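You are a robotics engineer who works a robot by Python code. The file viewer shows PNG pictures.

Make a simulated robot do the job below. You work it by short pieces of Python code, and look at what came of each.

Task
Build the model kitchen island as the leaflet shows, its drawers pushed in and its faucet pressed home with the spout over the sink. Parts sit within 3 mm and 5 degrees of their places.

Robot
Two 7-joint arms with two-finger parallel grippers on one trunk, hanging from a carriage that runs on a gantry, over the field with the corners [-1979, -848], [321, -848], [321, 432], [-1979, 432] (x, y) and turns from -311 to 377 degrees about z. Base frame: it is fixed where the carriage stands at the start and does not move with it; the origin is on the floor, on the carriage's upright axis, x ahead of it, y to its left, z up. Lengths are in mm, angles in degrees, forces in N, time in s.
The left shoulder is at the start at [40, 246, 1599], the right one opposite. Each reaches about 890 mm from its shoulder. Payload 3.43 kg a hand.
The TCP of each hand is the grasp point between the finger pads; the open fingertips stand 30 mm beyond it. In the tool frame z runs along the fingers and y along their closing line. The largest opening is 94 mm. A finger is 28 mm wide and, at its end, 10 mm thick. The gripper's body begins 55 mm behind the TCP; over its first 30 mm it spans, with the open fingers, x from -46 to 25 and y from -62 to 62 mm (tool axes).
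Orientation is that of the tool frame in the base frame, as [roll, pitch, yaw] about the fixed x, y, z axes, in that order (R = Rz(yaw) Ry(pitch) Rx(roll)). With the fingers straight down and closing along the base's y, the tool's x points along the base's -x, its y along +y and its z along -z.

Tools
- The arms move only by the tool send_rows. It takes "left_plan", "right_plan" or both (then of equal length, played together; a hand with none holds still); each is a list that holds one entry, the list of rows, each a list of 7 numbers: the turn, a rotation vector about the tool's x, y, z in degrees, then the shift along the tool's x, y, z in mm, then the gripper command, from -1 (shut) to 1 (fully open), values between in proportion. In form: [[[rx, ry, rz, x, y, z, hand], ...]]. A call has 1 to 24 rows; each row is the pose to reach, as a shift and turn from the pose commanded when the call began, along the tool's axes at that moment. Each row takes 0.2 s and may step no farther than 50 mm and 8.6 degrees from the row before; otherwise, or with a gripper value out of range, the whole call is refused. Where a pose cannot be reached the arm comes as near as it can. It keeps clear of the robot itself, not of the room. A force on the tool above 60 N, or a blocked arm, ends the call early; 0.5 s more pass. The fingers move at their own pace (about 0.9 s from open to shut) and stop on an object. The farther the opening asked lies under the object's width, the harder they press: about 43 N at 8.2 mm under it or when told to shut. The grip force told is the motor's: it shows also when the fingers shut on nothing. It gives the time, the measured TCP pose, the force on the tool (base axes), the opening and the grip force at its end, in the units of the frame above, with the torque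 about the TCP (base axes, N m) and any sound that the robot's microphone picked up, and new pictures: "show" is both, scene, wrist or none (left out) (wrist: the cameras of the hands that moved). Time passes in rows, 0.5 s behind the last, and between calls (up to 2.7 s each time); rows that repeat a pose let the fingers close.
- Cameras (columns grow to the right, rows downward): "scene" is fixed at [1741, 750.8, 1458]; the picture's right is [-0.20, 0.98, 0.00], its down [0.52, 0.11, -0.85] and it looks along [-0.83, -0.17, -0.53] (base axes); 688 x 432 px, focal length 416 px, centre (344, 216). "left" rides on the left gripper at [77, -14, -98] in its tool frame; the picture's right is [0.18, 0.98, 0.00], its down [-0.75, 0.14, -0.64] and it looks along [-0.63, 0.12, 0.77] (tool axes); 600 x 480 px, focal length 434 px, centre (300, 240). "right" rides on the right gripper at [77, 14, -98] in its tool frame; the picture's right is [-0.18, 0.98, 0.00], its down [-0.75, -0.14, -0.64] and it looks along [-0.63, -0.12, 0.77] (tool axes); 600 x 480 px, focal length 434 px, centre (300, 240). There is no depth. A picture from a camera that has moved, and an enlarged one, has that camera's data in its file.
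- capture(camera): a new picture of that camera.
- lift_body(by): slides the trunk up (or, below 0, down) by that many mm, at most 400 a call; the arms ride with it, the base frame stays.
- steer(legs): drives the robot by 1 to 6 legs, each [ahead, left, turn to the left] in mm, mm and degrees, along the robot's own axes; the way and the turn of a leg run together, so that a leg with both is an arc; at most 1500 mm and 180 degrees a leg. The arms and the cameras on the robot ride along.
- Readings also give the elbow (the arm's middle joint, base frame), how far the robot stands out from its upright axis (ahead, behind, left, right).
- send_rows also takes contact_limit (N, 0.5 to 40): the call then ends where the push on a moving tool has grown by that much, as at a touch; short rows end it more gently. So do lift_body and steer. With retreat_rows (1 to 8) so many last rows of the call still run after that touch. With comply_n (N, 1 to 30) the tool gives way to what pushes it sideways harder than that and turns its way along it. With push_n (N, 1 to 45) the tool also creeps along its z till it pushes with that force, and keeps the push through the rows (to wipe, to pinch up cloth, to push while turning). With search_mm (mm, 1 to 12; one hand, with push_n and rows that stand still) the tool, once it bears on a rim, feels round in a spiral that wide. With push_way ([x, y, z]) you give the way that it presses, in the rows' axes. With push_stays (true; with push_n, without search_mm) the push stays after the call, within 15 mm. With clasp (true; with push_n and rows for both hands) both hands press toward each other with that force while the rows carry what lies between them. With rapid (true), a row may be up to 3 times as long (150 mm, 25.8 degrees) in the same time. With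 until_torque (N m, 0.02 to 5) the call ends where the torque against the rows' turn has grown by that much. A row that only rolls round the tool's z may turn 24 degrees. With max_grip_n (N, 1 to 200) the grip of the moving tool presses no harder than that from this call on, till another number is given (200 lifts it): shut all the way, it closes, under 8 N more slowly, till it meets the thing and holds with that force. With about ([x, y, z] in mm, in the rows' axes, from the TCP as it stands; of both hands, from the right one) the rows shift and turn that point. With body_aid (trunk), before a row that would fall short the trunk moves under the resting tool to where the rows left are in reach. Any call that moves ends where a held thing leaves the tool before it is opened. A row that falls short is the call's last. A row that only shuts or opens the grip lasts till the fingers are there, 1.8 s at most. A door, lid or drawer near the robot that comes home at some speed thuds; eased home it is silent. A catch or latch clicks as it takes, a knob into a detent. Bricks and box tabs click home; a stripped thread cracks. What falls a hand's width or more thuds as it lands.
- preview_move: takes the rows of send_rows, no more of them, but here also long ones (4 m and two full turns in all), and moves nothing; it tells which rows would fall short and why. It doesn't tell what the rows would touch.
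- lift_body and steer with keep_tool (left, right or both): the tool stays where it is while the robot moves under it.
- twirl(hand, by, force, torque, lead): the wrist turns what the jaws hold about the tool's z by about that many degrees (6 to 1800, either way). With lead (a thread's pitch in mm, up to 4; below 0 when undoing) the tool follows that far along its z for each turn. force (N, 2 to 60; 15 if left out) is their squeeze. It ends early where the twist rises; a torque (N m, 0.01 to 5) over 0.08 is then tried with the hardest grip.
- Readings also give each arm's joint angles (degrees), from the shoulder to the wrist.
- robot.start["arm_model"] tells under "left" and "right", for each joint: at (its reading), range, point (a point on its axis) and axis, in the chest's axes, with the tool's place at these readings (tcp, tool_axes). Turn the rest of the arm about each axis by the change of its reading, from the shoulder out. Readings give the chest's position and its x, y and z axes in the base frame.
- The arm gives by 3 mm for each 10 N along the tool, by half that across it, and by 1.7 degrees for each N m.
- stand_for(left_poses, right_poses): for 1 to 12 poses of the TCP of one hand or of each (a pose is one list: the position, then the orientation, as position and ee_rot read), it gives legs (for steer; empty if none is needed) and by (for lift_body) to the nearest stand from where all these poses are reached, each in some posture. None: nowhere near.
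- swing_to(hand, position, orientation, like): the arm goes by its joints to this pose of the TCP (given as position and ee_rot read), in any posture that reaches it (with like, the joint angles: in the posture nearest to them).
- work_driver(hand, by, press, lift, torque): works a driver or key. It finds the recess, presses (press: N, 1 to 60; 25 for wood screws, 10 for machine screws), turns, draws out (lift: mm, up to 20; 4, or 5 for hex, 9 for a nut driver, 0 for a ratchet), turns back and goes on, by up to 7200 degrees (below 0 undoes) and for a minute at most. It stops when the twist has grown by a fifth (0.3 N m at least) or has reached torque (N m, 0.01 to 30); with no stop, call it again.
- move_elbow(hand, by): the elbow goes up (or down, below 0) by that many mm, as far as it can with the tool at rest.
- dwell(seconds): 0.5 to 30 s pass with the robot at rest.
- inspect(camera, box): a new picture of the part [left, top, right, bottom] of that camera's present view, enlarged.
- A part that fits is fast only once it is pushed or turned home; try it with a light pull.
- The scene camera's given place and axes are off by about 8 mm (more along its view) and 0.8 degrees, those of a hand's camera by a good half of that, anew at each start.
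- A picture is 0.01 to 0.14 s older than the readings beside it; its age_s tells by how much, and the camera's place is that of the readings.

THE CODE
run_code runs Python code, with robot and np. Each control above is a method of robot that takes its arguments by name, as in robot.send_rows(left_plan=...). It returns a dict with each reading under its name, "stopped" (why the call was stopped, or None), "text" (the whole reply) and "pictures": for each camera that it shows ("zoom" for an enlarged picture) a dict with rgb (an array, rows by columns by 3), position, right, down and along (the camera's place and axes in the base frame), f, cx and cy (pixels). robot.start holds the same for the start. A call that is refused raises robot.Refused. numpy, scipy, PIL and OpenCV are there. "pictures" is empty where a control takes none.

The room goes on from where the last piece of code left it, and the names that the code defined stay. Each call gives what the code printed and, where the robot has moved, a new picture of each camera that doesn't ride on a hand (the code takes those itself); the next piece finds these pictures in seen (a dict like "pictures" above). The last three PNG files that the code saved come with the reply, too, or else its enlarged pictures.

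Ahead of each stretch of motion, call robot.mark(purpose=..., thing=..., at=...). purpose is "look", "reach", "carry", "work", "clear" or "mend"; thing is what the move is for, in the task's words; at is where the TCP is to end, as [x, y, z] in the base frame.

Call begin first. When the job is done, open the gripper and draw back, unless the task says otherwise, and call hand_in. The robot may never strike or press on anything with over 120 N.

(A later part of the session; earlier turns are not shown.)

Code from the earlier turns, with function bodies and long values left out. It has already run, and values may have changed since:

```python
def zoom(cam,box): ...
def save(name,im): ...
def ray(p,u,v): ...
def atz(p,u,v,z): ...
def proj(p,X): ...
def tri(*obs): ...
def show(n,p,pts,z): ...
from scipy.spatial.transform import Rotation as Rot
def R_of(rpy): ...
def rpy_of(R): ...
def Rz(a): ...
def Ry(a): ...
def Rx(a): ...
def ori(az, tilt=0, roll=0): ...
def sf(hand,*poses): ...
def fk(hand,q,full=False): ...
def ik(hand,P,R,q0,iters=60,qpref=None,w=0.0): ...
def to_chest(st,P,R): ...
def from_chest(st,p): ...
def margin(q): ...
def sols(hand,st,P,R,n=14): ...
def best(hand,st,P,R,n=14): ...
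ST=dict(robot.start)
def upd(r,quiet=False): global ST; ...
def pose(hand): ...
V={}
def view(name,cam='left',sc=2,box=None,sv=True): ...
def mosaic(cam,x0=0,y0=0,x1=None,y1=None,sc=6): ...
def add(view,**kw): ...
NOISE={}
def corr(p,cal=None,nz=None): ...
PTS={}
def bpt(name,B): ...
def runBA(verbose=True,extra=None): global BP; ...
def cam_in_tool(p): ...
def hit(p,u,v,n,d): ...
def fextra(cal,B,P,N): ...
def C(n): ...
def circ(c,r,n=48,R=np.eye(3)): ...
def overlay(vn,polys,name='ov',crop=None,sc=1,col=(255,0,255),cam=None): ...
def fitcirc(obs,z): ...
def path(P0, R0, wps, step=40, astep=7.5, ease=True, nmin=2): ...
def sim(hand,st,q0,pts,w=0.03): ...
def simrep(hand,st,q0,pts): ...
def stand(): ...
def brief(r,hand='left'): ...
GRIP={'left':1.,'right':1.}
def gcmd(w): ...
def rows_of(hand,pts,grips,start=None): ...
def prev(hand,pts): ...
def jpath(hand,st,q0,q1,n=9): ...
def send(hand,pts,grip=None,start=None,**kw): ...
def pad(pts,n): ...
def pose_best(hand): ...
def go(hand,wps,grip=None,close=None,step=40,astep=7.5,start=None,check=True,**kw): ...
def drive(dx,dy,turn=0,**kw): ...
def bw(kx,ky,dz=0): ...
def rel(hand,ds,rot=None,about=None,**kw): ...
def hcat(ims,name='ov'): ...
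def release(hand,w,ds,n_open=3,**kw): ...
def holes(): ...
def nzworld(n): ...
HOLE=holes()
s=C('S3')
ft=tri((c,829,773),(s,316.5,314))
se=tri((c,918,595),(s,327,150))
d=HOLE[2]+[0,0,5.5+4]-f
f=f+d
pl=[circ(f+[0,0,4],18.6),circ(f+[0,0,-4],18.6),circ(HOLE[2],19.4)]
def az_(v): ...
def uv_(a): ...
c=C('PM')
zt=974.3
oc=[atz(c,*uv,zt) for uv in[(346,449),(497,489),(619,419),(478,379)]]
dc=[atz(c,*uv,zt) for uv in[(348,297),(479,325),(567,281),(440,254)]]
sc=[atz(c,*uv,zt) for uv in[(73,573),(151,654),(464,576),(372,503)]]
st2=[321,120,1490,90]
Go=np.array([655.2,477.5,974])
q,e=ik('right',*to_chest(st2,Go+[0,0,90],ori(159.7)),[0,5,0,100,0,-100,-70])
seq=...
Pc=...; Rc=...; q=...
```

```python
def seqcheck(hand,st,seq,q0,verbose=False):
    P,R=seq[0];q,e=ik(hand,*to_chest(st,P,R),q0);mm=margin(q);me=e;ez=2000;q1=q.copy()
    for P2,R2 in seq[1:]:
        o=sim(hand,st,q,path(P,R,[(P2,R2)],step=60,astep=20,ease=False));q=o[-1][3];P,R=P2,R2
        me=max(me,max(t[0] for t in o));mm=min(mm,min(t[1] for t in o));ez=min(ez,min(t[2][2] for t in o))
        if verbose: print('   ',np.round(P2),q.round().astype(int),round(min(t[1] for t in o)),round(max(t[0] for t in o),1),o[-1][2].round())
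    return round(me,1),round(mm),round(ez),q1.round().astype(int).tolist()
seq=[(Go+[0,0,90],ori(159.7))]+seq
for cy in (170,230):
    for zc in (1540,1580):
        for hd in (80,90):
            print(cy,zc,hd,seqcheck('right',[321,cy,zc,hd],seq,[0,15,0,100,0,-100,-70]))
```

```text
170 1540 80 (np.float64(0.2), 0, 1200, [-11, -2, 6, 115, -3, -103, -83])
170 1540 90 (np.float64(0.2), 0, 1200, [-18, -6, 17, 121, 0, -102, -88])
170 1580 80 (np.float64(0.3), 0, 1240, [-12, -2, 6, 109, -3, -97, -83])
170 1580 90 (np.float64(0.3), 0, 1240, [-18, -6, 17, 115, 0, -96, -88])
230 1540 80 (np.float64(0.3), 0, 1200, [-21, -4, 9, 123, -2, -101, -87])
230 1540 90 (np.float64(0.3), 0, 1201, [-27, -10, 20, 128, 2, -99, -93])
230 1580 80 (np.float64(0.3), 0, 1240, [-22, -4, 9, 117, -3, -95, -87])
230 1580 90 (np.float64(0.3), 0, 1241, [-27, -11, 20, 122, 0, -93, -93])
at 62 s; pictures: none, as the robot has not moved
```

```python
print(seqcheck('right',[321,200,1590,85],seq,[0,15,0,100,0,-100,-70],True))
```

```text
[655. 478. 974.] [-18  -4  13  98  -2 -80 -86] 18 0.0 [ 547.  145. 1259.]
    [ 655.  478. 1099.] [-20  -5  13 120  -2 -99 -87] 16 0.0 [ 539.  135. 1262.]
    [ 570  663 1100] [  15    5  -22   85   56 -102   50] 12 0.0 [ 598.  330. 1270.]
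    [570 663 981] [ 15 -11   2  63  46 -74  42] 12 0.0 [ 514.  341. 1278.]
    [ 570  663 1060] [ 15  -2 -16  77  62 -93  39] 15 0.2 [ 562.  335. 1270.]
    [ 847  416 1050] [ -5  -7  51 102  -8 -93 -93] 16 0.2 [ 550.  209. 1250.]
    [847 416 974] [ -5  -5  50  88  -7 -81 -91] 17 0.0 [ 564.  207. 1250.]
    [ 847  416 1100] [  -4   -8   53  110   -9 -101  -93] 14 0.0 [ 548.  216. 1250.]
    [ 701  663 1130] [  15   10   -5   87   44 -106   44] 9 0.1 [ 636.  327. 1275.]
    [701 663 981] [ 19  -4  16  61  36 -75  36] 19 0.2 [ 567.  358. 1280.]
    [ 701  663 1060] [ 16   2   3  76  47 -92  35] 21 0.1 [ 595.  338. 1272.]
    [ 433  330 1050] [-10  27 -75 118  79 -88 101] 5 0.2 [ 691.  163. 1277.]
    [433 330 982] [-35   5 -38 107  51 -68  89] 17 0.0 [ 565.   44. 1298.]
    [ 433  330 1110] [  17   35 -103  130   75 -100  130] 1 0.0 [ 744.  283. 1305.]
    [ 821  663 1130] [  24   15    4   70   65 -103   11] 0 0.2 [ 673.  373. 1305.]
    [821 663 989] [ 33   3  35  43  44 -66  12] 22 0.3 [ 622.  420. 1321.]
(np.float64(0.3), 0, 1250, [-20, -5, 13, 114, -2, -94, -87])
at 62 s; pictures: none, as the robot has not moved
```

```python
st2=[321,200,1580,85]
P,R=pose_best('left')
robot.mark(purpose='clear',thing='stool',at=(P+[0,0,250]).round().tolist())
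send('left',[(P,R)],gcmd(70),start=(P,R))
brief(robot.lift_body(by=1580-stand()[2]))
st=stand()
def ride(st_from,st_to,P,R):
    p,r=to_chest(st_from,P,R);return from_chest(st_to,p),Rz(st_to[3])@r
Pr,Rr=ride(st2,st,Go+[0,0,110],ori(159))
ptr=path(*pose_best('right'),[(Pr,Rr)]);simrep('right',st,ST['right_joint angles'],ptr);prev('right',ptr)
P,R=pose_best('left');Pl=from_chest(st,[170,690,-350]);ptl=path(P,R,[(Pl,R)],step=22)
simrep('left',st,ST['left_joint angles'],ptl);prev('left',ptl);print(Pr,Pl)
```

```text
stop None t 62.7 left [571.8, 597.3, 945.6] [179.5, -55.5, 14.7] F [0.2, 0.6, 0.2] T [0.03, 0.0, 0.0] w 70.5 0.2 q [-32, 32, 56, 84, -10, -41, -124] el [65.4, 617.9, 1087.8] st [-276.5, 316.7, 1328.3, -59.9]
  >> ["left joints allow a turn about the tool's z of: [90.0, -360.0]"]
stop None t 66.4 left [570.7, 596.6, 1196.9] [179.4, -55.5, 14.7] F [0.3, 0.2, 0.7] T [0.0, -0.02, 0.0] w 70.5 0.1 q [-32, 32, 56, 84, -10, -41, -125] el [65.1, 614.7, 1338.5] st [-277.7, 316.0, 1580.7, -59.9]
  n 13 maxerr 0.2 minmargin 0 minelbow 1253 [ -14  -15   28  118  -39 -100  -66] [-432.  242. 1253.]
  preview: every row is in reach
  n 10 maxerr 0.2 minmargin 19 minelbow 1329 [ -47   14   46  123    9  -56 -130] [ -67.  647. 1343.]
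  preview: every row is in reach
[-391.27405755 -103.28131779 1084.7       ] [ 404.37464419  515.43465033 1230.7       ]
at 66 s; pictures: scene
```

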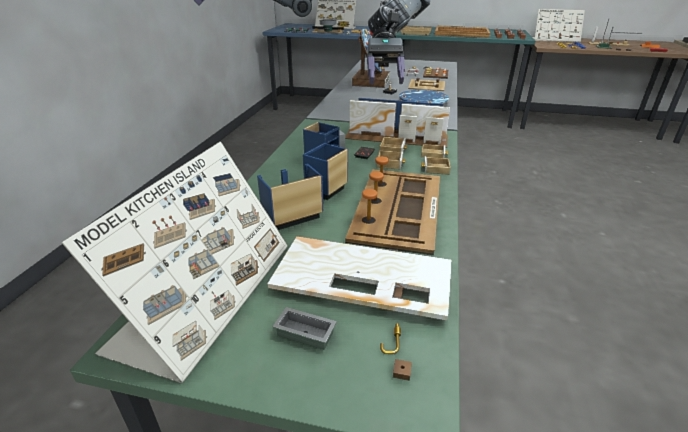

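```python
Pr0,Rr0=pose_best('right')
for f,tl,azm,out in ((0.6,40,-45,0),(0.6,45,-30,40),(0.7,40,-20,60),(0.5,45,-20,80)):
    mid=Pr0+(Pr-Pr0)*f;mid[2]=Pr0[2]+(Pr[2]-Pr0[2])*min(1,f+0.2);mid+=uv_(-150)*out
    ptr=path(Pr0,Rr0,[(mid,ori(-70,tl*0.6,-(azm+70))),(Pr,Rr)]);simrep('right',st,ST['right_joint angles'],ptr)
```

```text
n 17 maxerr 0.3 minmargin 2 minelbow 1242 [  -7  -21   39  116  -62 -103  -55] [-389.  225. 1257.]
  n 16 maxerr 0.1 minmargin 0 minelbow 1242 [  -5  -23   43  115  -68 -104  -52] [-375.  218. 1260.]
  n 16 maxerr 0.1 minmargin 0 minelbow 1241 [  -5  -23   43  115  -68 -104  -52] [-375.  218. 1260.]
  n 14 maxerr 0.1 minmargin 0 minelbow 1242 [  -5  -23   43  115  -68 -104  -52] [-375.  218. 1260.]
at 66 s; pictures: none, as the robot has not moved
```

```python
ptr=path(Pr0,Rr0,[(Pr,Rr)]);qq=simrep('right',st,ST['right_joint angles'],ptr)
print(seqcheck('right',st2,[(Go+[0,0,110],ori(159))]+seq[1:5],qq,True))
def arc_leg(target):
    st=stand();th=target[2]-st[3];d=np.array([target[0]-st[0],target[1]-st[1],0.])
    L=1 if abs(th)<1e-6 else np.radians(th/2)/np.sin(np.radians(th/2))
    v=Rz(st[3]+th/2).T@d*L;return [float(v[0]),float(v[1]),float(th)]
print(arc_leg([320,200,85]))
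n=max(len(ptr),len(ptl))
robot.mark(purpose='reach',thing='oven cabinet',at=Go.round().tolist())
sl=pose_best('left')
r=robot.send_rows(left_plan=[rows_of('left',pad(ptl,n),GRIP['left'],sl)],right_plan=[rows_of('right',pad(ptr,n),1,(Pr0,Rr0))])
brief(r);brief(r,'right')
# extent of the arc
leg=arc_leg([320,200,85]);st=stand();p=np.array(st[:2]);h=st[3];tr=[]
for i in range(100):
    p=p+(Rz(h+leg[2]/200)@np.array([leg[0],leg[1],0]))[:2]/100;h+=leg[2]/100;tr.append([*p,h])
print(np.round(tr[9::10]))
```

```text
n 13 maxerr 0.2 minmargin 0 minelbow 1253 [ -14  -15   28  118  -39 -100  -66] [-432.  242. 1253.]
    [655. 478. 974.] [-17   2  15  98 -37 -80 -52] 15 0.1 [ 582.  146. 1248.]
    [ 655.  478. 1099.] [ -11  -19   33  119  -46 -103  -66] 4 0.1 [ 471.  190. 1256.]
    [ 570  663 1100] [  10    1   -9   92   14 -101   81] 8 0.0 [ 579.  304. 1251.]
    [570 663 981] [ 10  -3  -5  71  12 -82  78] 20 0.1 [ 559.  311. 1253.]
(np.float64(0.2), 4, 1241, [-14, -15, 28, 118, -39, -100, -66])
[740.0830108184356, -322.61043113293823, 144.86069231621158]
stop None t 71.4 left [405.4, 513.3, 1231.3] [179.5, -55.5, 14.7] F [-0.6, 0.1, -0.2] T [0.0, -0.01, 0.0] w 70.5 0.1 q [-47, 15, 45, 123, 10, -57, -130] el [-64.6, 651.9, 1345.7] st [-277.0, 316.6, 1581.2, -59.9]
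  >> ["left joints allow a turn about the tool's z of: [70.0, -140.0]", "right joints allow a turn about the tool's z of: [120.0, -230.0]"]
stop None t 71.4 right [-395.6, -103.6, 1087.5] [-180.0, 0.1, -165.9] F [0.0, -0.6, 0.7] T [0.01, -0.05, -0.02] w 93.8 0.0 q [33, 64, -67, 115, -70, -33, 56] el [-668.1, -76.9, 1439.9] st [-277.0, 316.6, 1581.2, -59.9]
  >> ["left joints allow a turn about the tool's z of: [70.0, -140.0]", "right joints allow a turn about the tool's z of: [120.0, -230.0]"]
[[-258.  238.  -45.]
 [-220.  168.  -31.]
 [-165.  109.  -16.]
 [ -98.   65.   -2.]
 [ -21.   40.   13.]
 [  59.   34.   27.]
 [ 138.   49.   42.]
 [ 211.   83.   56.]
 [ 273.  135.   71.]
 [ 320.  200.   85.]]
at 71 s; pictures: scene
```

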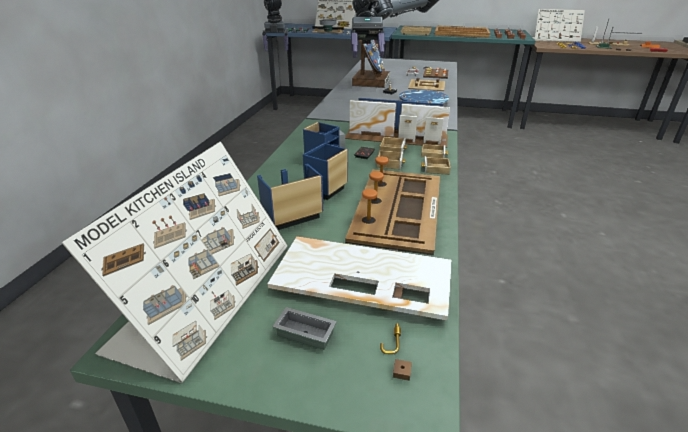

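```python
brief(robot.steer(legs=[arc_leg([319,200,85])]),'right')
view('R2','right',3);
```

```text
stop None t 77.6 right [651.4, 476.2, 1086.6] [180.0, 0.2, -21.2] F [0.2, -0.3, 0.4] T [0.0, 0.04, 0.01] w 93.8 0.0 q [33, 64, -67, 115, -70, -33, 56] el [861.8, 299.4, 1441.0] st [313.7, 200.5, 1580.1, 84.9]
  >> ['cut short: leg 1']
at 78 s; pictures: scene, R2.png
```

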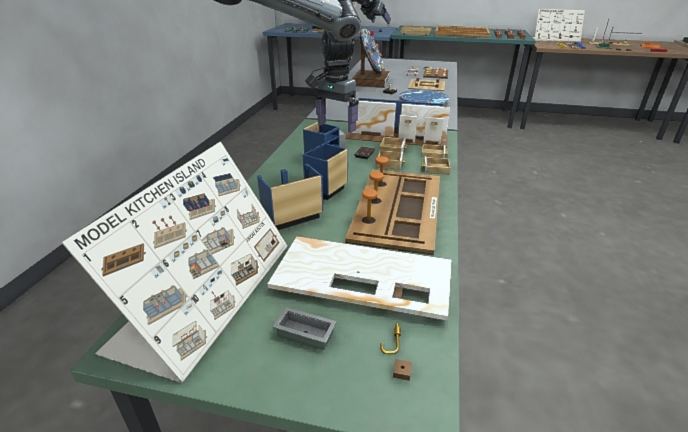

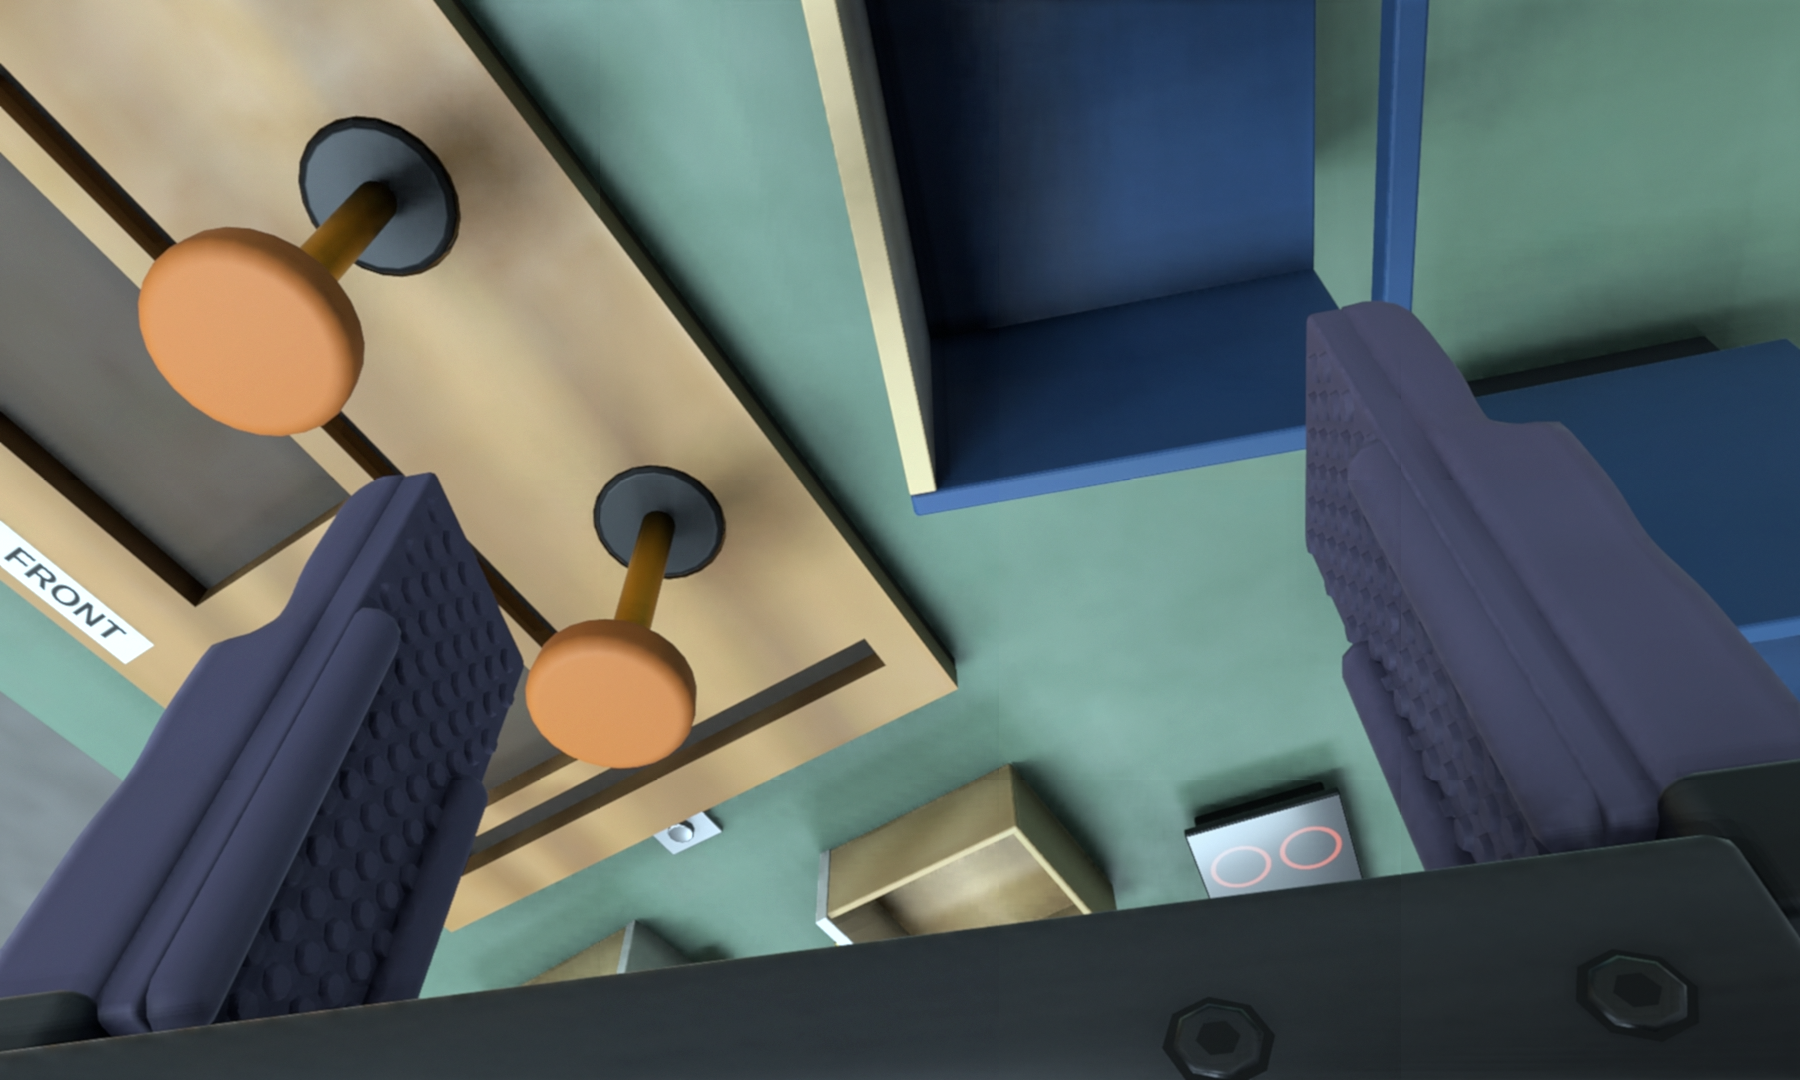

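```python
add('R2',b_B0_bb=(957,686),b_ER0_eb=(886,665),b_ER1_eb=(865,639),b_M0_pf=(195,606),b_T0_tb=(154,645),b_T0_tf=(127,664),oc_c=(915,516),ck_c=(1339,794),ck_d=(1186,835),d2_b=(1014,827))
add('PM',oc_c=(619,419),ck_d=(738,462),d2_b=(793,474))
runBA(extra=fextra)
print({k:PTS[k].round(1) for k in PTS if k[:2] in('oc','ck','d2')})
c=C('R2');zt=974.3
w=[atz(c,*uv,zt) for uv in[(802,0),(837,0),(936,490),(911,494),(915,516),(1300,452),(1381,0),(1429,0),(1412,300)]]
print(np.round(w,1)[:,:2].tolist());print(az_(w[3]-w[0]),az_(w[2]-w[1]),az_(w[4]-w[5]),az_(w[8]-w[7]))
```

```text
L1 19 rms 0.6 [] [ 0.3  -0.2   0.13  0.02  0.03 -0.  ]
PM 49 rms 0.8 [] [0.]
L11 12 rms 0.6 [] [ 0.51  0.7   0.61 -0.07  0.04 -0.05]
R2 10 rms 0.6 [] [-0.07 -0.07 -0.01 -0.01 -0.01  0.01]
R1 12 rms 0.7 [] [-0.9  -0.04 -0.38  0.01 -0.03 -0.01]
L6 9 rms 0.6 [] [ 0.62 -0.58 -0.8   0.07  0.03  0.02]
L9 14 rms 0.6 [] [-0.71 -0.63  0.33  0.03 -0.05 -0.01]
L2 5 rms 0.7 [] [ 0.04 -0.26 -0.18  0.03 -0.03  0.03]
PN 8 rms 0.3 [] [0.]
LA 8 rms 0.2 [] [ 0.13 -0.02  0.02  0.    0.01  0.  ]
L3 9 rms 0.5 [] [-0.15  0.63  0.1  -0.08 -0.02  0.01]
L4 8 rms 0.6 [] [-0.18 -0.38 -0.15  0.02 -0.01 -0.02]
L10 5 rms 0.7 [] [ 0.43 -0.23  0.14  0.01  0.03 -0.01]
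L8 7 rms 0.6 [] [-0.37  0.07 -0.2   0.   -0.02 -0.  ]
left [-1.58  2.64  2.69  0.13 -0.33 -0.46] +- [0.29 0.42 0.88 0.07 0.06 0.06]
right [ 3.45  1.81 -0.8  -0.01 -0.19  0.13] +- [0.38 0.5  0.88 0.11 0.1  0.08]
scene [ -4.75  -0.84 -13.32   0.03  -0.95  -0.8 ] +- [1.12 1.45 1.68 0.06 0.06 0.06]
{'f_a': 14.0, 'f_w': 48.1, 'f_z': 30.3, 'x_B0': 482.1, 'x_B1': 900.2, 'x_EL0': 867.3, 'x_EL1': 879.7, 'x_ER0': 501.7, 'x_ER1': 513.9, 'x_L0': 784.2, 'x_L1': 858.3, 'x_M0': 633.8, 'x_M1': 767.9, 'x_R0': 523.9, 'x_R1': 617.3, 'x_S0': 520.5, 'x_S1': 861.5, 'x_T0': 631.0, 'x_T1': 750.8, 'y_bb': 556.8, 'y_bf': 780.9, 'y_eb': 571.4, 'y_ef': 755.4, 'y_pb': 669.2, 'y_pf': 739.5, 'y_sb': 651.3, 'y_sf': 659.6, 'y_tb': 762.4, 'y_tf': 776.2, 'yaw': 0.1, 'z': 856.9} sd z 1.0
{'oc_a': array([675. , 376.7, 973.4]), 'oc_b': array([706.1, 460.7, 974.8]), 'ck_a': array([285.4, 481.4, 854.2]), 'ck_b': array([293.8, 534.2, 855.1]), 'ck_c': array([367.1, 467.9, 853.2]), 'd2_a': array([353.8, 560.7, 873. ]), 'oc_c': array([604.7, 498.3, 972.8]), 'ck_d': array([377.5, 521.8, 854.2]), 'd2_b': array([432.9, 563.5, 874.9])}
[[687.8, 466.6], [685.1, 462.3], [608.1, 491.7], [609.8, 496.1], [605.4, 497.9], [579.9, 431.7], [643.4, 395.3], [639.8, 389.4], [597.1, 405.6]]
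159.31045777495223 159.11714260991562 68.96483456130443 159.30941763768965
at 78 s; pictures: none, as the robot has not moved
```

```python
c=C('PM');ZT=839.8
O=np.array([655.5,479.4,0]);ex=uv_(159.2);ey=uv_(249.2)
for zz in (839,841):
    print([((atz(c,*uv,zz)-O)@ex).round(1) for uv in[(494,721),(596,650)]],[((atz(c,*uv,zz)-O)@ey).round(1) for uv in[(494,721),(596,650)]])
print('body bottom',hit(c,502,690,ey,ey@O).round(1),hit(c,617,609,ey,ey@O).round(1))
O2=(PTS['sc_bl']+PTS['sc_br'])/2;ex2=uv_(133.4);ey2=uv_(223.4)
print([(((atz(c,*uv,840)-O2)@ex2).round(1),((atz(c,*uv,840)-O2)@ey2).round(1)) for uv in[(447,827),(200,900)]])
Go=np.array([654.6,477.1,974]);Rg=ori(159.2)
robot.mark(purpose='reach',thing='oven cabinet',at=Go.round().tolist())
go('right',[(Go+[0,0,45],Rg),(Go,Rg)],grip=gcmd(24),step=28,max_grip_n=200)
view('R3','right',2);
```

```text
[np.float64(-41.8), np.float64(50.8)] [np.float64(12.3), np.float64(12.0)]
[np.float64(-44.7), np.float64(47.7)] [np.float64(10.2), np.float64(9.9)]
body bottom [703.5 461.2 865.1] [606.3 498.1 866.2]
[(np.float64(66.3), np.float64(11.1)), (np.float64(-58.7), np.float64(11.9))]
stop None t 79.2 right [653.3, 477.3, 975.6] [179.7, -0.2, -20.8] F [0.0, -1.0, -0.5] T [-0.02, 0.02, -0.04] w 24.3 0.3 q [26, 55, -72, 96, -52, -34, 38] el [833.7, 299.9, 1394.1] st [313.7, 200.0, 1580.1, 84.9]
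  >> ["right joints allow a turn about the tool's z of: [310.0, -240.0]"]
at 79 s; pictures: scene, R3.png
```

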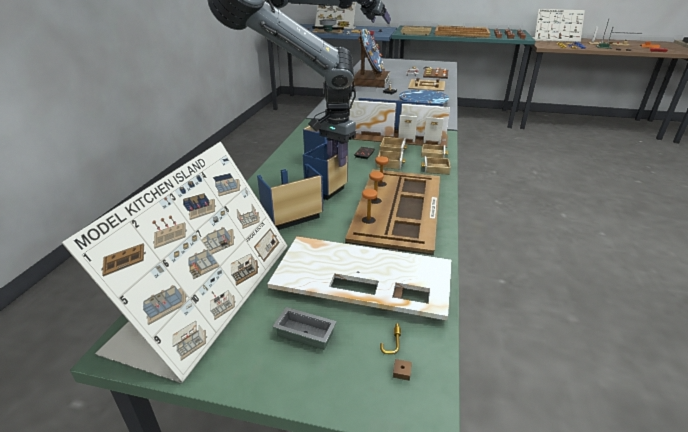

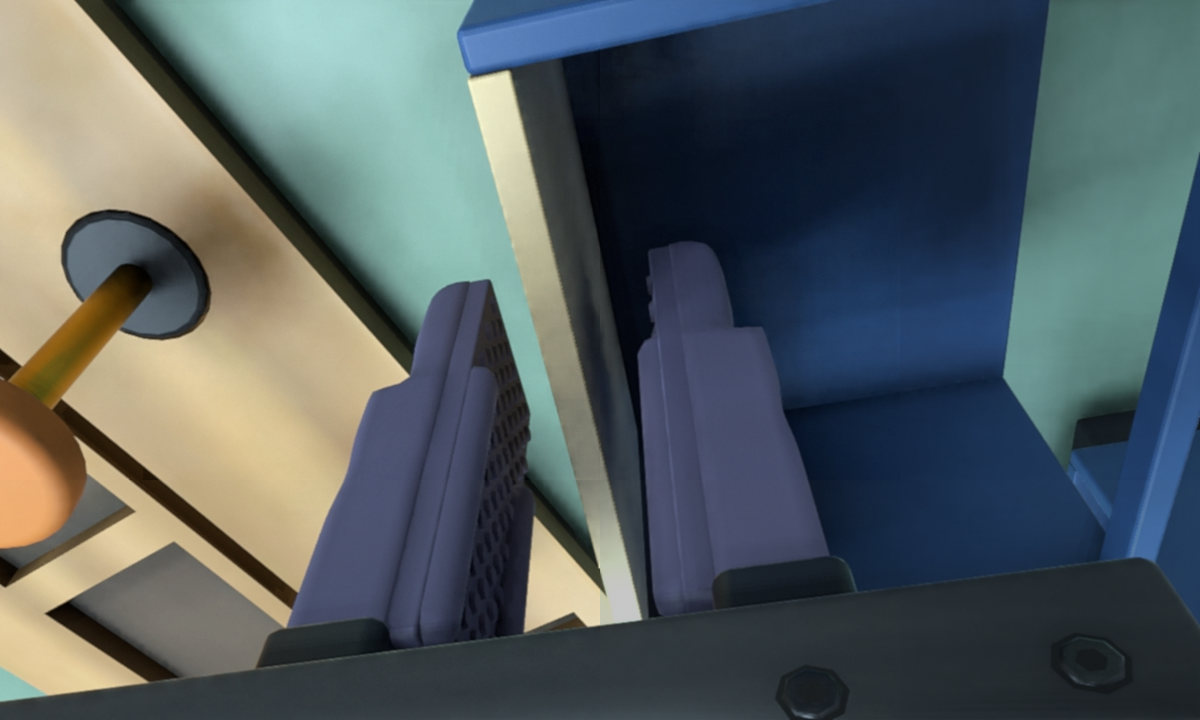

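```python
q=cam_in_tool(V['R3']);zt=ST['right_position'][2]-974.3
print([hit(q,*uv,[0,0,1],zt).round(1) for uv in[(468,78),(510,70),(610,620),(642,618),(458,33)]])
P,R=pose_best('right');send('right',[(P,R)],-1,start=(P,R))
P,R=pose_best('right');st=stand()
To=np.array([570.6,662.3,981.])
wps=[(P+[0,0,70],R),(P+[-8,15,122],Rz(-15)@R),([600,590,1100],ori(70)),(To+[0,0,105],ori(0)),(To+[0,0,30],ori(0))]
pts=path(P,R,wps,astep=8);simrep('right',st,ST['right_joint angles'],pts);prev('right',pts[::2]+[pts[-1]])
```

```text
[array([51.3, -2.4,  1.3]), array([51.2,  2.3,  1.3]), array([-39.8,  -3.2,   1.3]), array([-40.3,   2.4,   1.3]), array([55.8, -2.2,  1.3])]
stop None t 79.9 right [653.6, 477.4, 975.6] [-179.7, 0.0, -20.7] F [0.8, 0.3, 0.1] T [0.03, -0.01, -0.03] w 9.1 43.0 q [26, 56, -72, 96, -52, -35, 38] el [834.0, 294.7, 1392.1] st [313.7, 200.1, 1580.1, 84.9]
  >> ["right joints allow a turn about the tool's z of: [310.0, -240.0]"]
  n 25 maxerr 34.5 minmargin 0 minelbow 1274 [ 21  12 -13  65 -71 -73 163] [ 641.  362. 1282.]
  preview: right hand would fall short: row 10, 11, 12, 13, 14 (row 10: joint 5, 7 at its end (1 is at the shoulder); short by 20.0 mm and 16.0 degrees; another posture of the arm reaches the last pose; with body_aid the robot looks for a place from which the rows are in reach)
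at 80 s; pictures: scene
```

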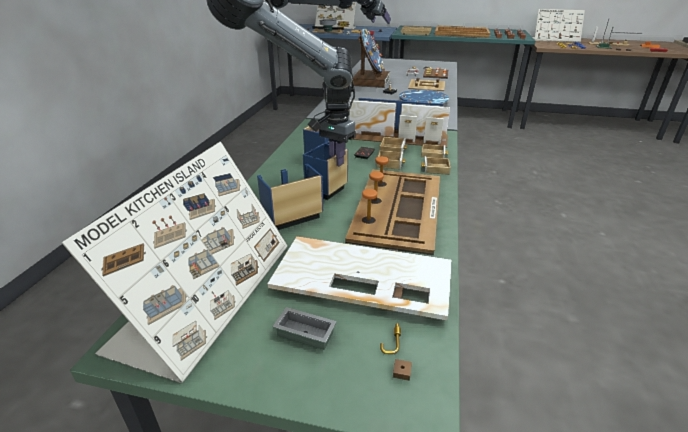

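```python
def boxpts(c0,c1): return np.array([[x,y,z] for x in(c0[0],c1[0]) for y in(c0[1],c1[1]) for z in(c0[2],c1[2])])
def jcheck(hand,st,q0,q1,body=None,n=11):
    for t in np.linspace(0,1,n):
        q=np.array(q0)*(1-t)+np.array(q1)*t;P,R,pts,_=fk(hand,q,True);Pw=from_chest(st,P);Rw=Rz(st[3])@R
        s=''
        if body is not None: B=Pw+body@Rw.T;s='body %s..%s'%(B.min(0).round(),B.max(0).round())
        print('   tcp',Pw.round(),'tilt %.0f az %.0f'%(np.degrees(np.arccos(-Rw[2,2])),az_(-Rw[:,0])),'el',from_chest(st,pts[3]).round(),s)
qa=simrep('right',st,ST['right_joint angles'],path(P,R,[(P+[0,0,140],R)]))
body=boxpts([-54,-3,0],[54,87,135])
for like in ([10,1,-9,92,14,-101,81],[15,20,-30,90,-20,-95,120]):
    qb,e=ik('right',*to_chest(st,To+[0,0,125],ori(0)),like);print(qb.round(),e);jcheck('right',st,qa,qb,body)
view('R4','right',2);
```

```text
n 5 maxerr 0.0 minmargin 9 minelbow 1399 [ 34  65 -65 119 -75 -31  60] [ 867.  296. 1449.]
[  10.    1.   -9.   93.   13. -102.   80.] 0.06671697278263099
   tcp [ 654.  476. 1115.] tilt 0 az 159 el [ 867.  296. 1449.] body [573. 376. 980.]..[ 706.  499. 1115.]
   tcp [ 608.  551. 1120.] tilt 13 az 152 el [ 848.  310. 1420.] body [509. 451. 966.]..[ 656.  608. 1130.]
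   tcp [ 571.  617. 1138.] tilt 25 az 142 el [ 827.  321. 1392.] body [461. 524. 976.]..[ 613.  705. 1157.]
   tcp [ 549.  672. 1162.] tilt 34 az 130 el [ 802.  329. 1365.] body [ 437.  593. 1001.]..[ 581.  784. 1189.]
   tcp [ 542.  715. 1185.] tilt 40 az 113 el [ 774.  333. 1340.] body [ 440.  654. 1031.]..[ 561.  841. 1218.]
   tcp [ 548.  744. 1200.] tilt 42 az 92 el [ 745.  335. 1317.] body [ 459.  704. 1057.]..[ 562.  876. 1236.]
   tcp [ 562.  757. 1202.] tilt 40 az 69 el [ 713.  333. 1297.] body [ 464.  718. 1064.]..[ 601.  907. 1242.]
   tcp [ 578.  754. 1191.] tilt 35 az 48 el [ 680.  329. 1280.] body [ 478.  719. 1051.]..[ 640.  909. 1235.]
   tcp [ 588.  736. 1168.] tilt 26 az 30 el [ 645.  322. 1267.] body [ 496.  708. 1026.]..[ 662.  882. 1207.]
   tcp [ 587.  704. 1138.] tilt 14 az 15 el [ 610.  314. 1257.] body [511. 687. 996.]..[ 658.  826. 1161.]
   tcp [ 571.  662. 1106.] tilt 0 az -0 el [ 574.  304. 1251.] body [517. 659. 971.]..[ 625.  749. 1106.]
[  10.   -4.    3.   92.  -21. -103.  103.] 0.2419213437443181
   tcp [ 654.  476. 1115.] tilt 0 az 159 el [ 867.  296. 1449.] body [573. 376. 980.]..[ 706.  499. 1115.]
   tcp [ 611.  548. 1123.] tilt 12 az 151 el [ 847.  312. 1419.] body [515. 448. 970.]..[ 659.  604. 1131.]
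   tcp [ 576.  611. 1142.] tilt 22 az 141 el [ 823.  325. 1389.] body [468. 517. 981.]..[ 618.  696. 1159.]
   tcp [ 552.  664. 1165.] tilt 30 az 128 el [ 796.  333. 1361.] body [ 441.  582. 1005.]..[ 584.  771. 1190.]
   tcp [ 542.  706. 1187.] tilt 36 az 111 el [ 766.  338. 1335.] body [ 439.  642. 1034.]..[ 561.  827. 1218.]
   tcp [ 544.  735. 1203.] tilt 38 az 90 el [ 733.  340. 1312.] body [ 457.  692. 1061.]..[ 552.  862. 1236.]
   tcp [ 555.  749. 1206.] tilt 37 az 68 el [ 698.  338. 1292.] body [ 456.  708. 1066.]..[ 588.  896. 1247.]
   tcp [ 569.  749. 1196.] tilt 32 az 47 el [ 662.  334. 1276.] body [ 468.  713. 1055.]..[ 624.  903. 1241.]
   tcp [ 580.  734. 1173.] tilt 24 az 30 el [ 625.  327. 1264.] body [ 487.  706. 1031.]..[ 647.  880. 1212.]
   tcp [ 582.  705. 1141.] tilt 13 az 15 el [ 587.  318. 1256.] body [ 506.  688. 1001.]..[ 649.  828. 1165.]
   tcp [ 571.  662. 1106.] tilt 0 az -0 el [ 548.  307. 1252.] body [517. 659. 971.]..[ 625.  749. 1106.]
at 80 s; pictures: R4.png
```

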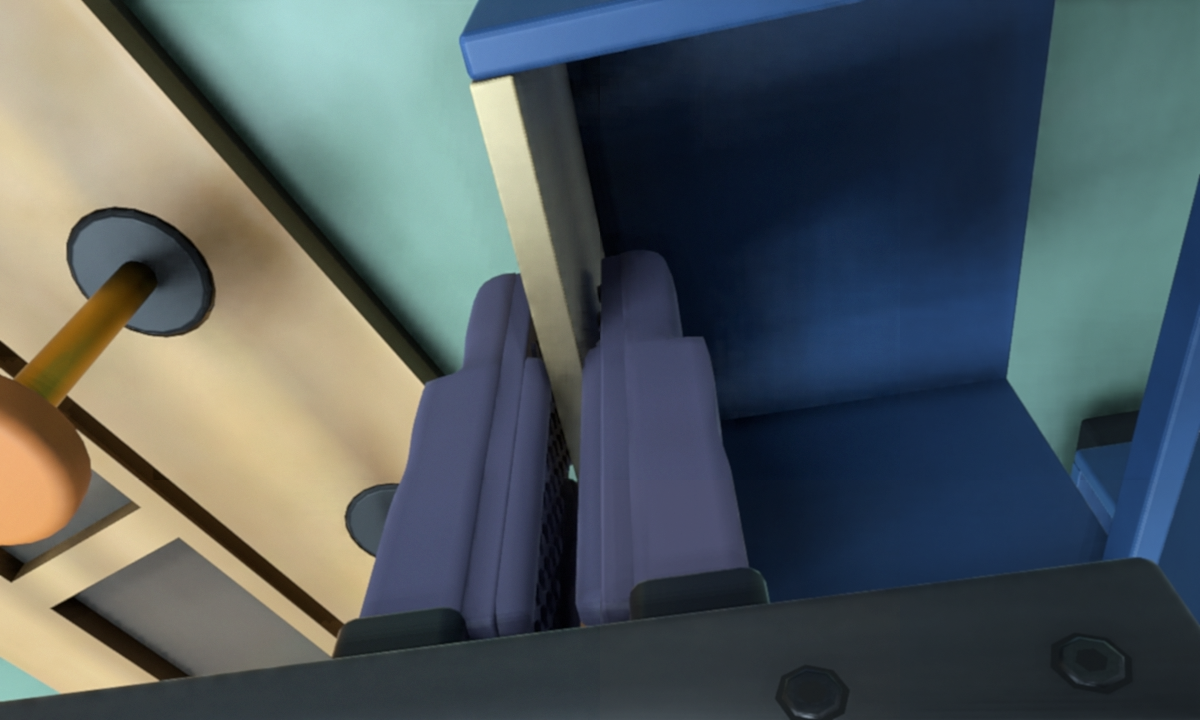

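```python
robot.mark(purpose='carry',thing='oven cabinet',at=To.round().tolist())
rel('right',[[0,0,40]],step=25)
brief(robot.move_elbow(hand='right',by=-150),'right')
P,R=pose_best('right');st=stand()
wps=[(P+[-8,15,82],Rz(-15)@R),([600,590,1100],ori(70)),(To+[0,0,105],ori(0)),(To+[0,0,30],ori(0))]
pts=path(P,R,wps,astep=8);simrep('right',st,ST['right_joint angles'],pts);prev('right',pts[:24]);prev('right',pts[::2]+[pts[-1]])
view('S5','scene',6,[285,90,399,210]);
```

```text
stop None t 81.0 right [654.4, 475.7, 1015.3] [-179.6, 0.1, -20.8] F [0.5, 0.2, -1.8] T [0.03, 0.03, -0.02] w 9.1 43.3 q [27, 59, -69, 104, -58, -35, 44] el [841.7, 296.6, 1408.5] st [313.6, 200.0, 1580.1, 84.9]
  >> ["right joints allow a turn about the tool's z of: [150.0, -230.0]"]
stop None t 82.9 right [654.8, 477.6, 1014.5] [-179.8, -0.1, -20.9] F [0.2, 0.2, -2.2] T [0.03, -0.06, -0.03] w 9.1 43.1 q [-7, 33, -9, 99, -82, -59, 21] el [742.8, 196.7, 1292.9] st [311.6, 200.7, 1580.5, 84.9]
  >> ['right hand out of reach, approached as far as the arm can: row 1']
  n 24 maxerr 34.3 minmargin 0 minelbow 1274 [ 21  13 -13  65 -71 -73 163] [ 640.  362. 1282.]
  preview: right hand would fall short: row 17, 18, 19, 20, 21, 22, 23, 24 (row 17: joint 5, 7 at its end (1 is at the shoulder); short by 11.0 mm and 8.0 degrees; another posture of the arm reaches the last pose; with body_aid the robot looks for a place from which the rows are in reach)
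  preview: right hand would fall short: row 9, 10, 11, 12, 13 (row 9: joint 5, 7 at its end (1 is at the shoulder); short by 11.0 mm and 8.0 degrees; another posture of the arm reaches the last pose; with body_aid the robot looks for a place from which the rows are in reach)
at 83 s; pictures: scene, S5.png
```

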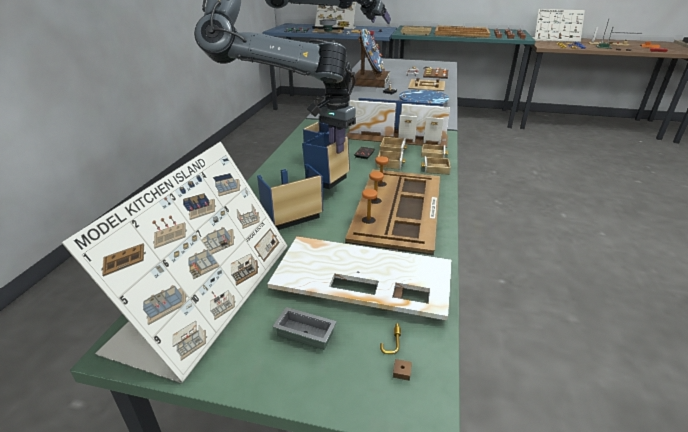

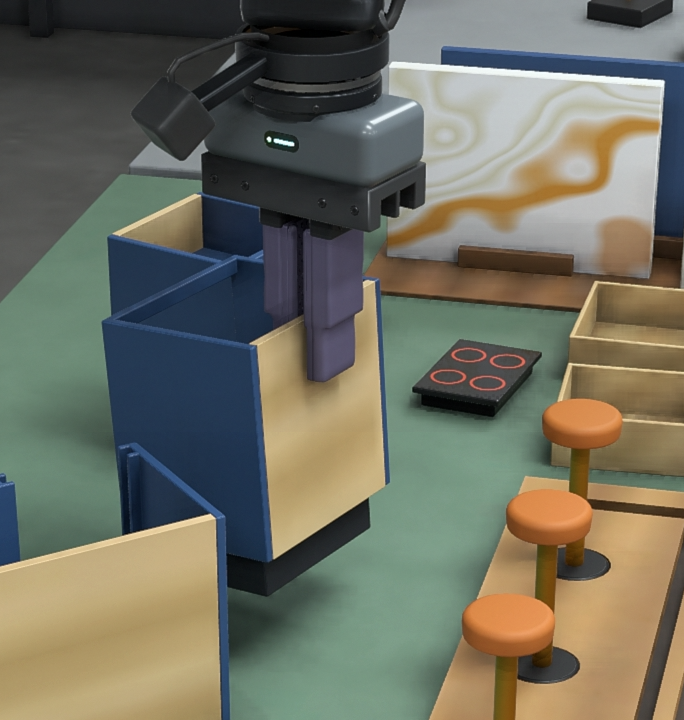

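```python
def lean(toward,a): return Rot.from_rotvec(np.radians(a)*np.cross([0,0,-1],uv_(toward))).as_matrix()
res=[]
for tw in (90,120,150,180):
    for a in (10,18):
        wps=[(P+[-8,15,88],lean(tw,a*.6)@Rz(-15)@R),([600,600,1105],lean(tw,a)@ori(70)),(To+[0,8,105],lean(tw,a*.7)@ori(8)),(To+[0,0,30],ori(0))]
        pts=path(P,R,wps,astep=8);print(tw,a,end='');simrep('right',st,ST['right_joint angles'],pts)
qa=simrep('right',st,ST['right_joint angles'],path(P,R,[(P+[0,0,100],R)]))
qb,e=ik('right',*to_chest(st,To+[0,0,125],ori(0)),[10,1,-9,92,14,-101,81]);jcheck('right',st,qa,qb,body,7)
```

```text
90 10  n 23 maxerr 11.3 minmargin 0 minelbow 1285 [ 22  14 -15  65 -72 -71 165] [ 645.  365. 1285.]
90 18  n 24 maxerr 0.1 minmargin 0 minelbow 1270 [ 21  12 -12  66 -70 -73 162] [ 638.  360. 1281.]
120 10  n 23 maxerr 13.1 minmargin 0 minelbow 1286 [ 23  14 -16  65 -72 -70 166] [ 647.  366. 1286.]
120 18  n 24 maxerr 1.4 minmargin 0 minelbow 1284 [ 23  14 -17  65 -72 -70 167] [ 648.  367. 1287.]
150 10  n 23 maxerr 18.7 minmargin 0 minelbow 1287 [ 23  14 -17  65 -72 -70 167] [ 649.  367. 1287.]
150 18  n 24 maxerr 10.7 minmargin 0 minelbow 1288 [ 23  15 -17  65 -72 -69 167] [ 650.  368. 1288.]
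180 10  n 23 maxerr 26.7 minmargin 0 minelbow 1288 [ 23  15 -18  65 -72 -69 167] [ 650.  368. 1288.]
180 18  n 24 maxerr 23.3 minmargin 0 minelbow 1290 [ 24  15 -19  64 -73 -68 169] [ 653.  370. 1290.]
  n 4 maxerr 0.1 minmargin 0 minelbow 1312 [ 18  60 -43 118 -84 -35  57] [ 851.  271. 1411.]
   tcp [ 655.  477. 1114.] tilt 0 az 159 el [ 851.  271. 1411.] body [573. 376. 979.]..[ 707.  499. 1115.]
   tcp [ 600.  586. 1124.] tilt 19 az 142 el [ 817.  285. 1367.] body [494. 489. 965.]..[ 642.  663. 1138.]
   tcp [ 578.  670. 1151.] tilt 32 az 118 el [ 777.  295. 1329.] body [475. 598. 991.]..[ 603.  784. 1177.]
   tcp [ 586.  720. 1170.] tilt 37 az 87 el [ 731.  301. 1298.] body [ 497.  676. 1024.]..[ 607.  852. 1202.]
   tcp [ 602.  731. 1166.] tilt 32 az 52 el [ 681.  305. 1274.] body [ 503.  693. 1023.]..[ 663.  882. 1203.]
   tcp [ 603.  708. 1140.] tilt 19 az 24 el [ 627.  306. 1259.] body [517. 684. 996.]..[ 678.  842. 1169.]
   tcp [ 571.  662. 1106.] tilt 0 az -0 el [ 572.  304. 1251.] body [517. 659. 971.]..[ 625.  749. 1106.]
at 83 s; pictures: none, as the robot has not moved
```

```python
def bodyrep(pts,body):
    for P_,R_ in pts[::2]:
        B=P_+body@R_.T;print('   ',P_.round(),B.min(0).round(),B.max(0).round())
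for tw,a in ((60,18),(75,20),(45,18),(60,24)):
    wps=[(P+[-6,20,100],lean(tw,a*.8)@Rz(-15)@R),([595,605,1115],lean(tw,a)@ori(70)),(To+[0,10,105],lean(tw,a*.6)@ori(8)),(To+[0,0,32],ori(0))]
    pts=path(P,R,wps,astep=8);print(tw,a,end='');simrep('right',st,ST['right_joint angles'],pts);prev('right',pts[:24])
    if (tw,a)==(60,18): bodyrep(pts,body)
```

```text
60 18  n 24 maxerr 10.2 minmargin 0 minelbow 1280 [ 22  13 -15  65 -72 -71 166] [ 644.  365. 1285.]
  preview: right hand would fall short: row 17, 18, 19, 20, 21, 22 (row 17: joint 5, 7 at its end (1 is at the shoulder); short by 5.0 mm and 4.0 degrees; another posture of the arm reaches the last pose; with body_aid the robot looks for a place from which the rows are in reach)
    [ 654.  479. 1034.] [570. 378. 895.] [ 708.  508. 1034.]
    [ 650.  492. 1108.] [559. 391. 957.] [ 711.  548. 1109.]
    [ 643.  511. 1115.] [544. 415. 958.] [ 699.  583. 1120.]
    [ 632.  534. 1115.] [530. 450. 957.] [ 677.  615. 1124.]
    [ 618.  559. 1115.] [522. 492. 958.] [ 651.  645. 1127.]
    [ 605.  583. 1115.] [516. 531. 961.] [ 630.  678. 1130.]
    [ 595.  605. 1115.] [497. 555. 965.] [ 636.  720. 1132.]
    [ 587.  626. 1113.] [486. 582. 969.] [ 640.  751. 1130.]
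    [ 579.  648. 1108.] [483. 613. 965.] [ 641.  776. 1128.]
    [ 573.  665. 1099.] [489. 642. 958.] [ 639.  789. 1120.]
    [ 571.  672. 1086.] [505. 662. 947.] [ 637.  786. 1105.]
    [ 571.  664. 1025.] [515. 660. 889.] [ 626.  755. 1027.]
75 20  n 24 maxerr 0.3 minmargin 0 minelbow 1250 [ 14   5  -1  72 -52 -84 136] [ 597.  330. 1261.]
  preview: every row is in reach
45 18  n 24 maxerr 17.9 minmargin 0 minelbow 1280 [ 22  13 -14  65 -72 -72 165] [ 643.  364. 1284.]
  preview: right hand would fall short: row 16, 17, 18, 19, 20, 21, 22, 23, 24 (row 16: joint 5, 7 at its end (1 is at the shoulder); short by 12.0 mm and 8.0 degrees; another posture of the arm reaches the last pose; with body_aid the robot looks for a place from which the rows are in reach)
60 24  n 24 maxerr 0.3 minmargin 0 minelbow 1254 [ 13   4   0  73 -45 -85 130] [ 590.  323. 1258.]
  preview: every row is in reach
at 83 s; pictures: scene
```

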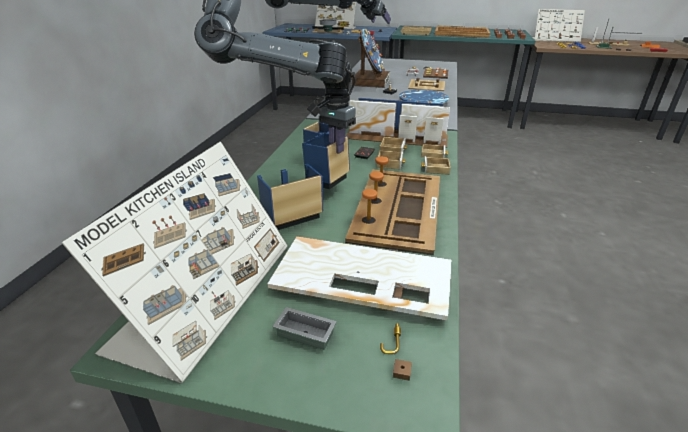

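```python
tw,a=75,22
wps=[(P+[-6,18,108],lean(tw,a*.8)@Rz(-15)@R),([595,605,1123],lean(tw,a)@ori(70)),(To+[0,12,110],lean(tw,a*.6)@ori(8)),(To+[0,2,36],ori(0))]
pts=path(P,R,wps,astep=8.1);simrep('right',st,ST['right_joint angles'],pts);prev('right',pts[:24]);print(len(pts))
assert len(pts)<=24
go('right',wps,astep=8.1,start=(P,R))
view('R5','right',3);view('S5','scene',6,[355,100,469,220]);
```

```text
n 24 maxerr 0.1 minmargin 0 minelbow 1251 [ 15   5  -1  72 -54 -84 139] [ 598.  334. 1263.]
  preview: every row is in reach
24
stop None t 88.2 right [568.5, 662.9, 1017.7] [-180.0, -0.3, -179.6] F [-0.3, -0.2, -2.0] T [-0.07, 0.02, 0.01] w 9.1 43.6 q [14, 3, 0, 74, -47, -86, 131] el [590.8, 328.1, 1255.9] st [313.3, 199.7, 1579.2, 84.9]
  >> ["right joints allow a turn about the tool's z of: [140.0, -360.0]"]
at 88 s; pictures: scene, R5.png, S5.png
```

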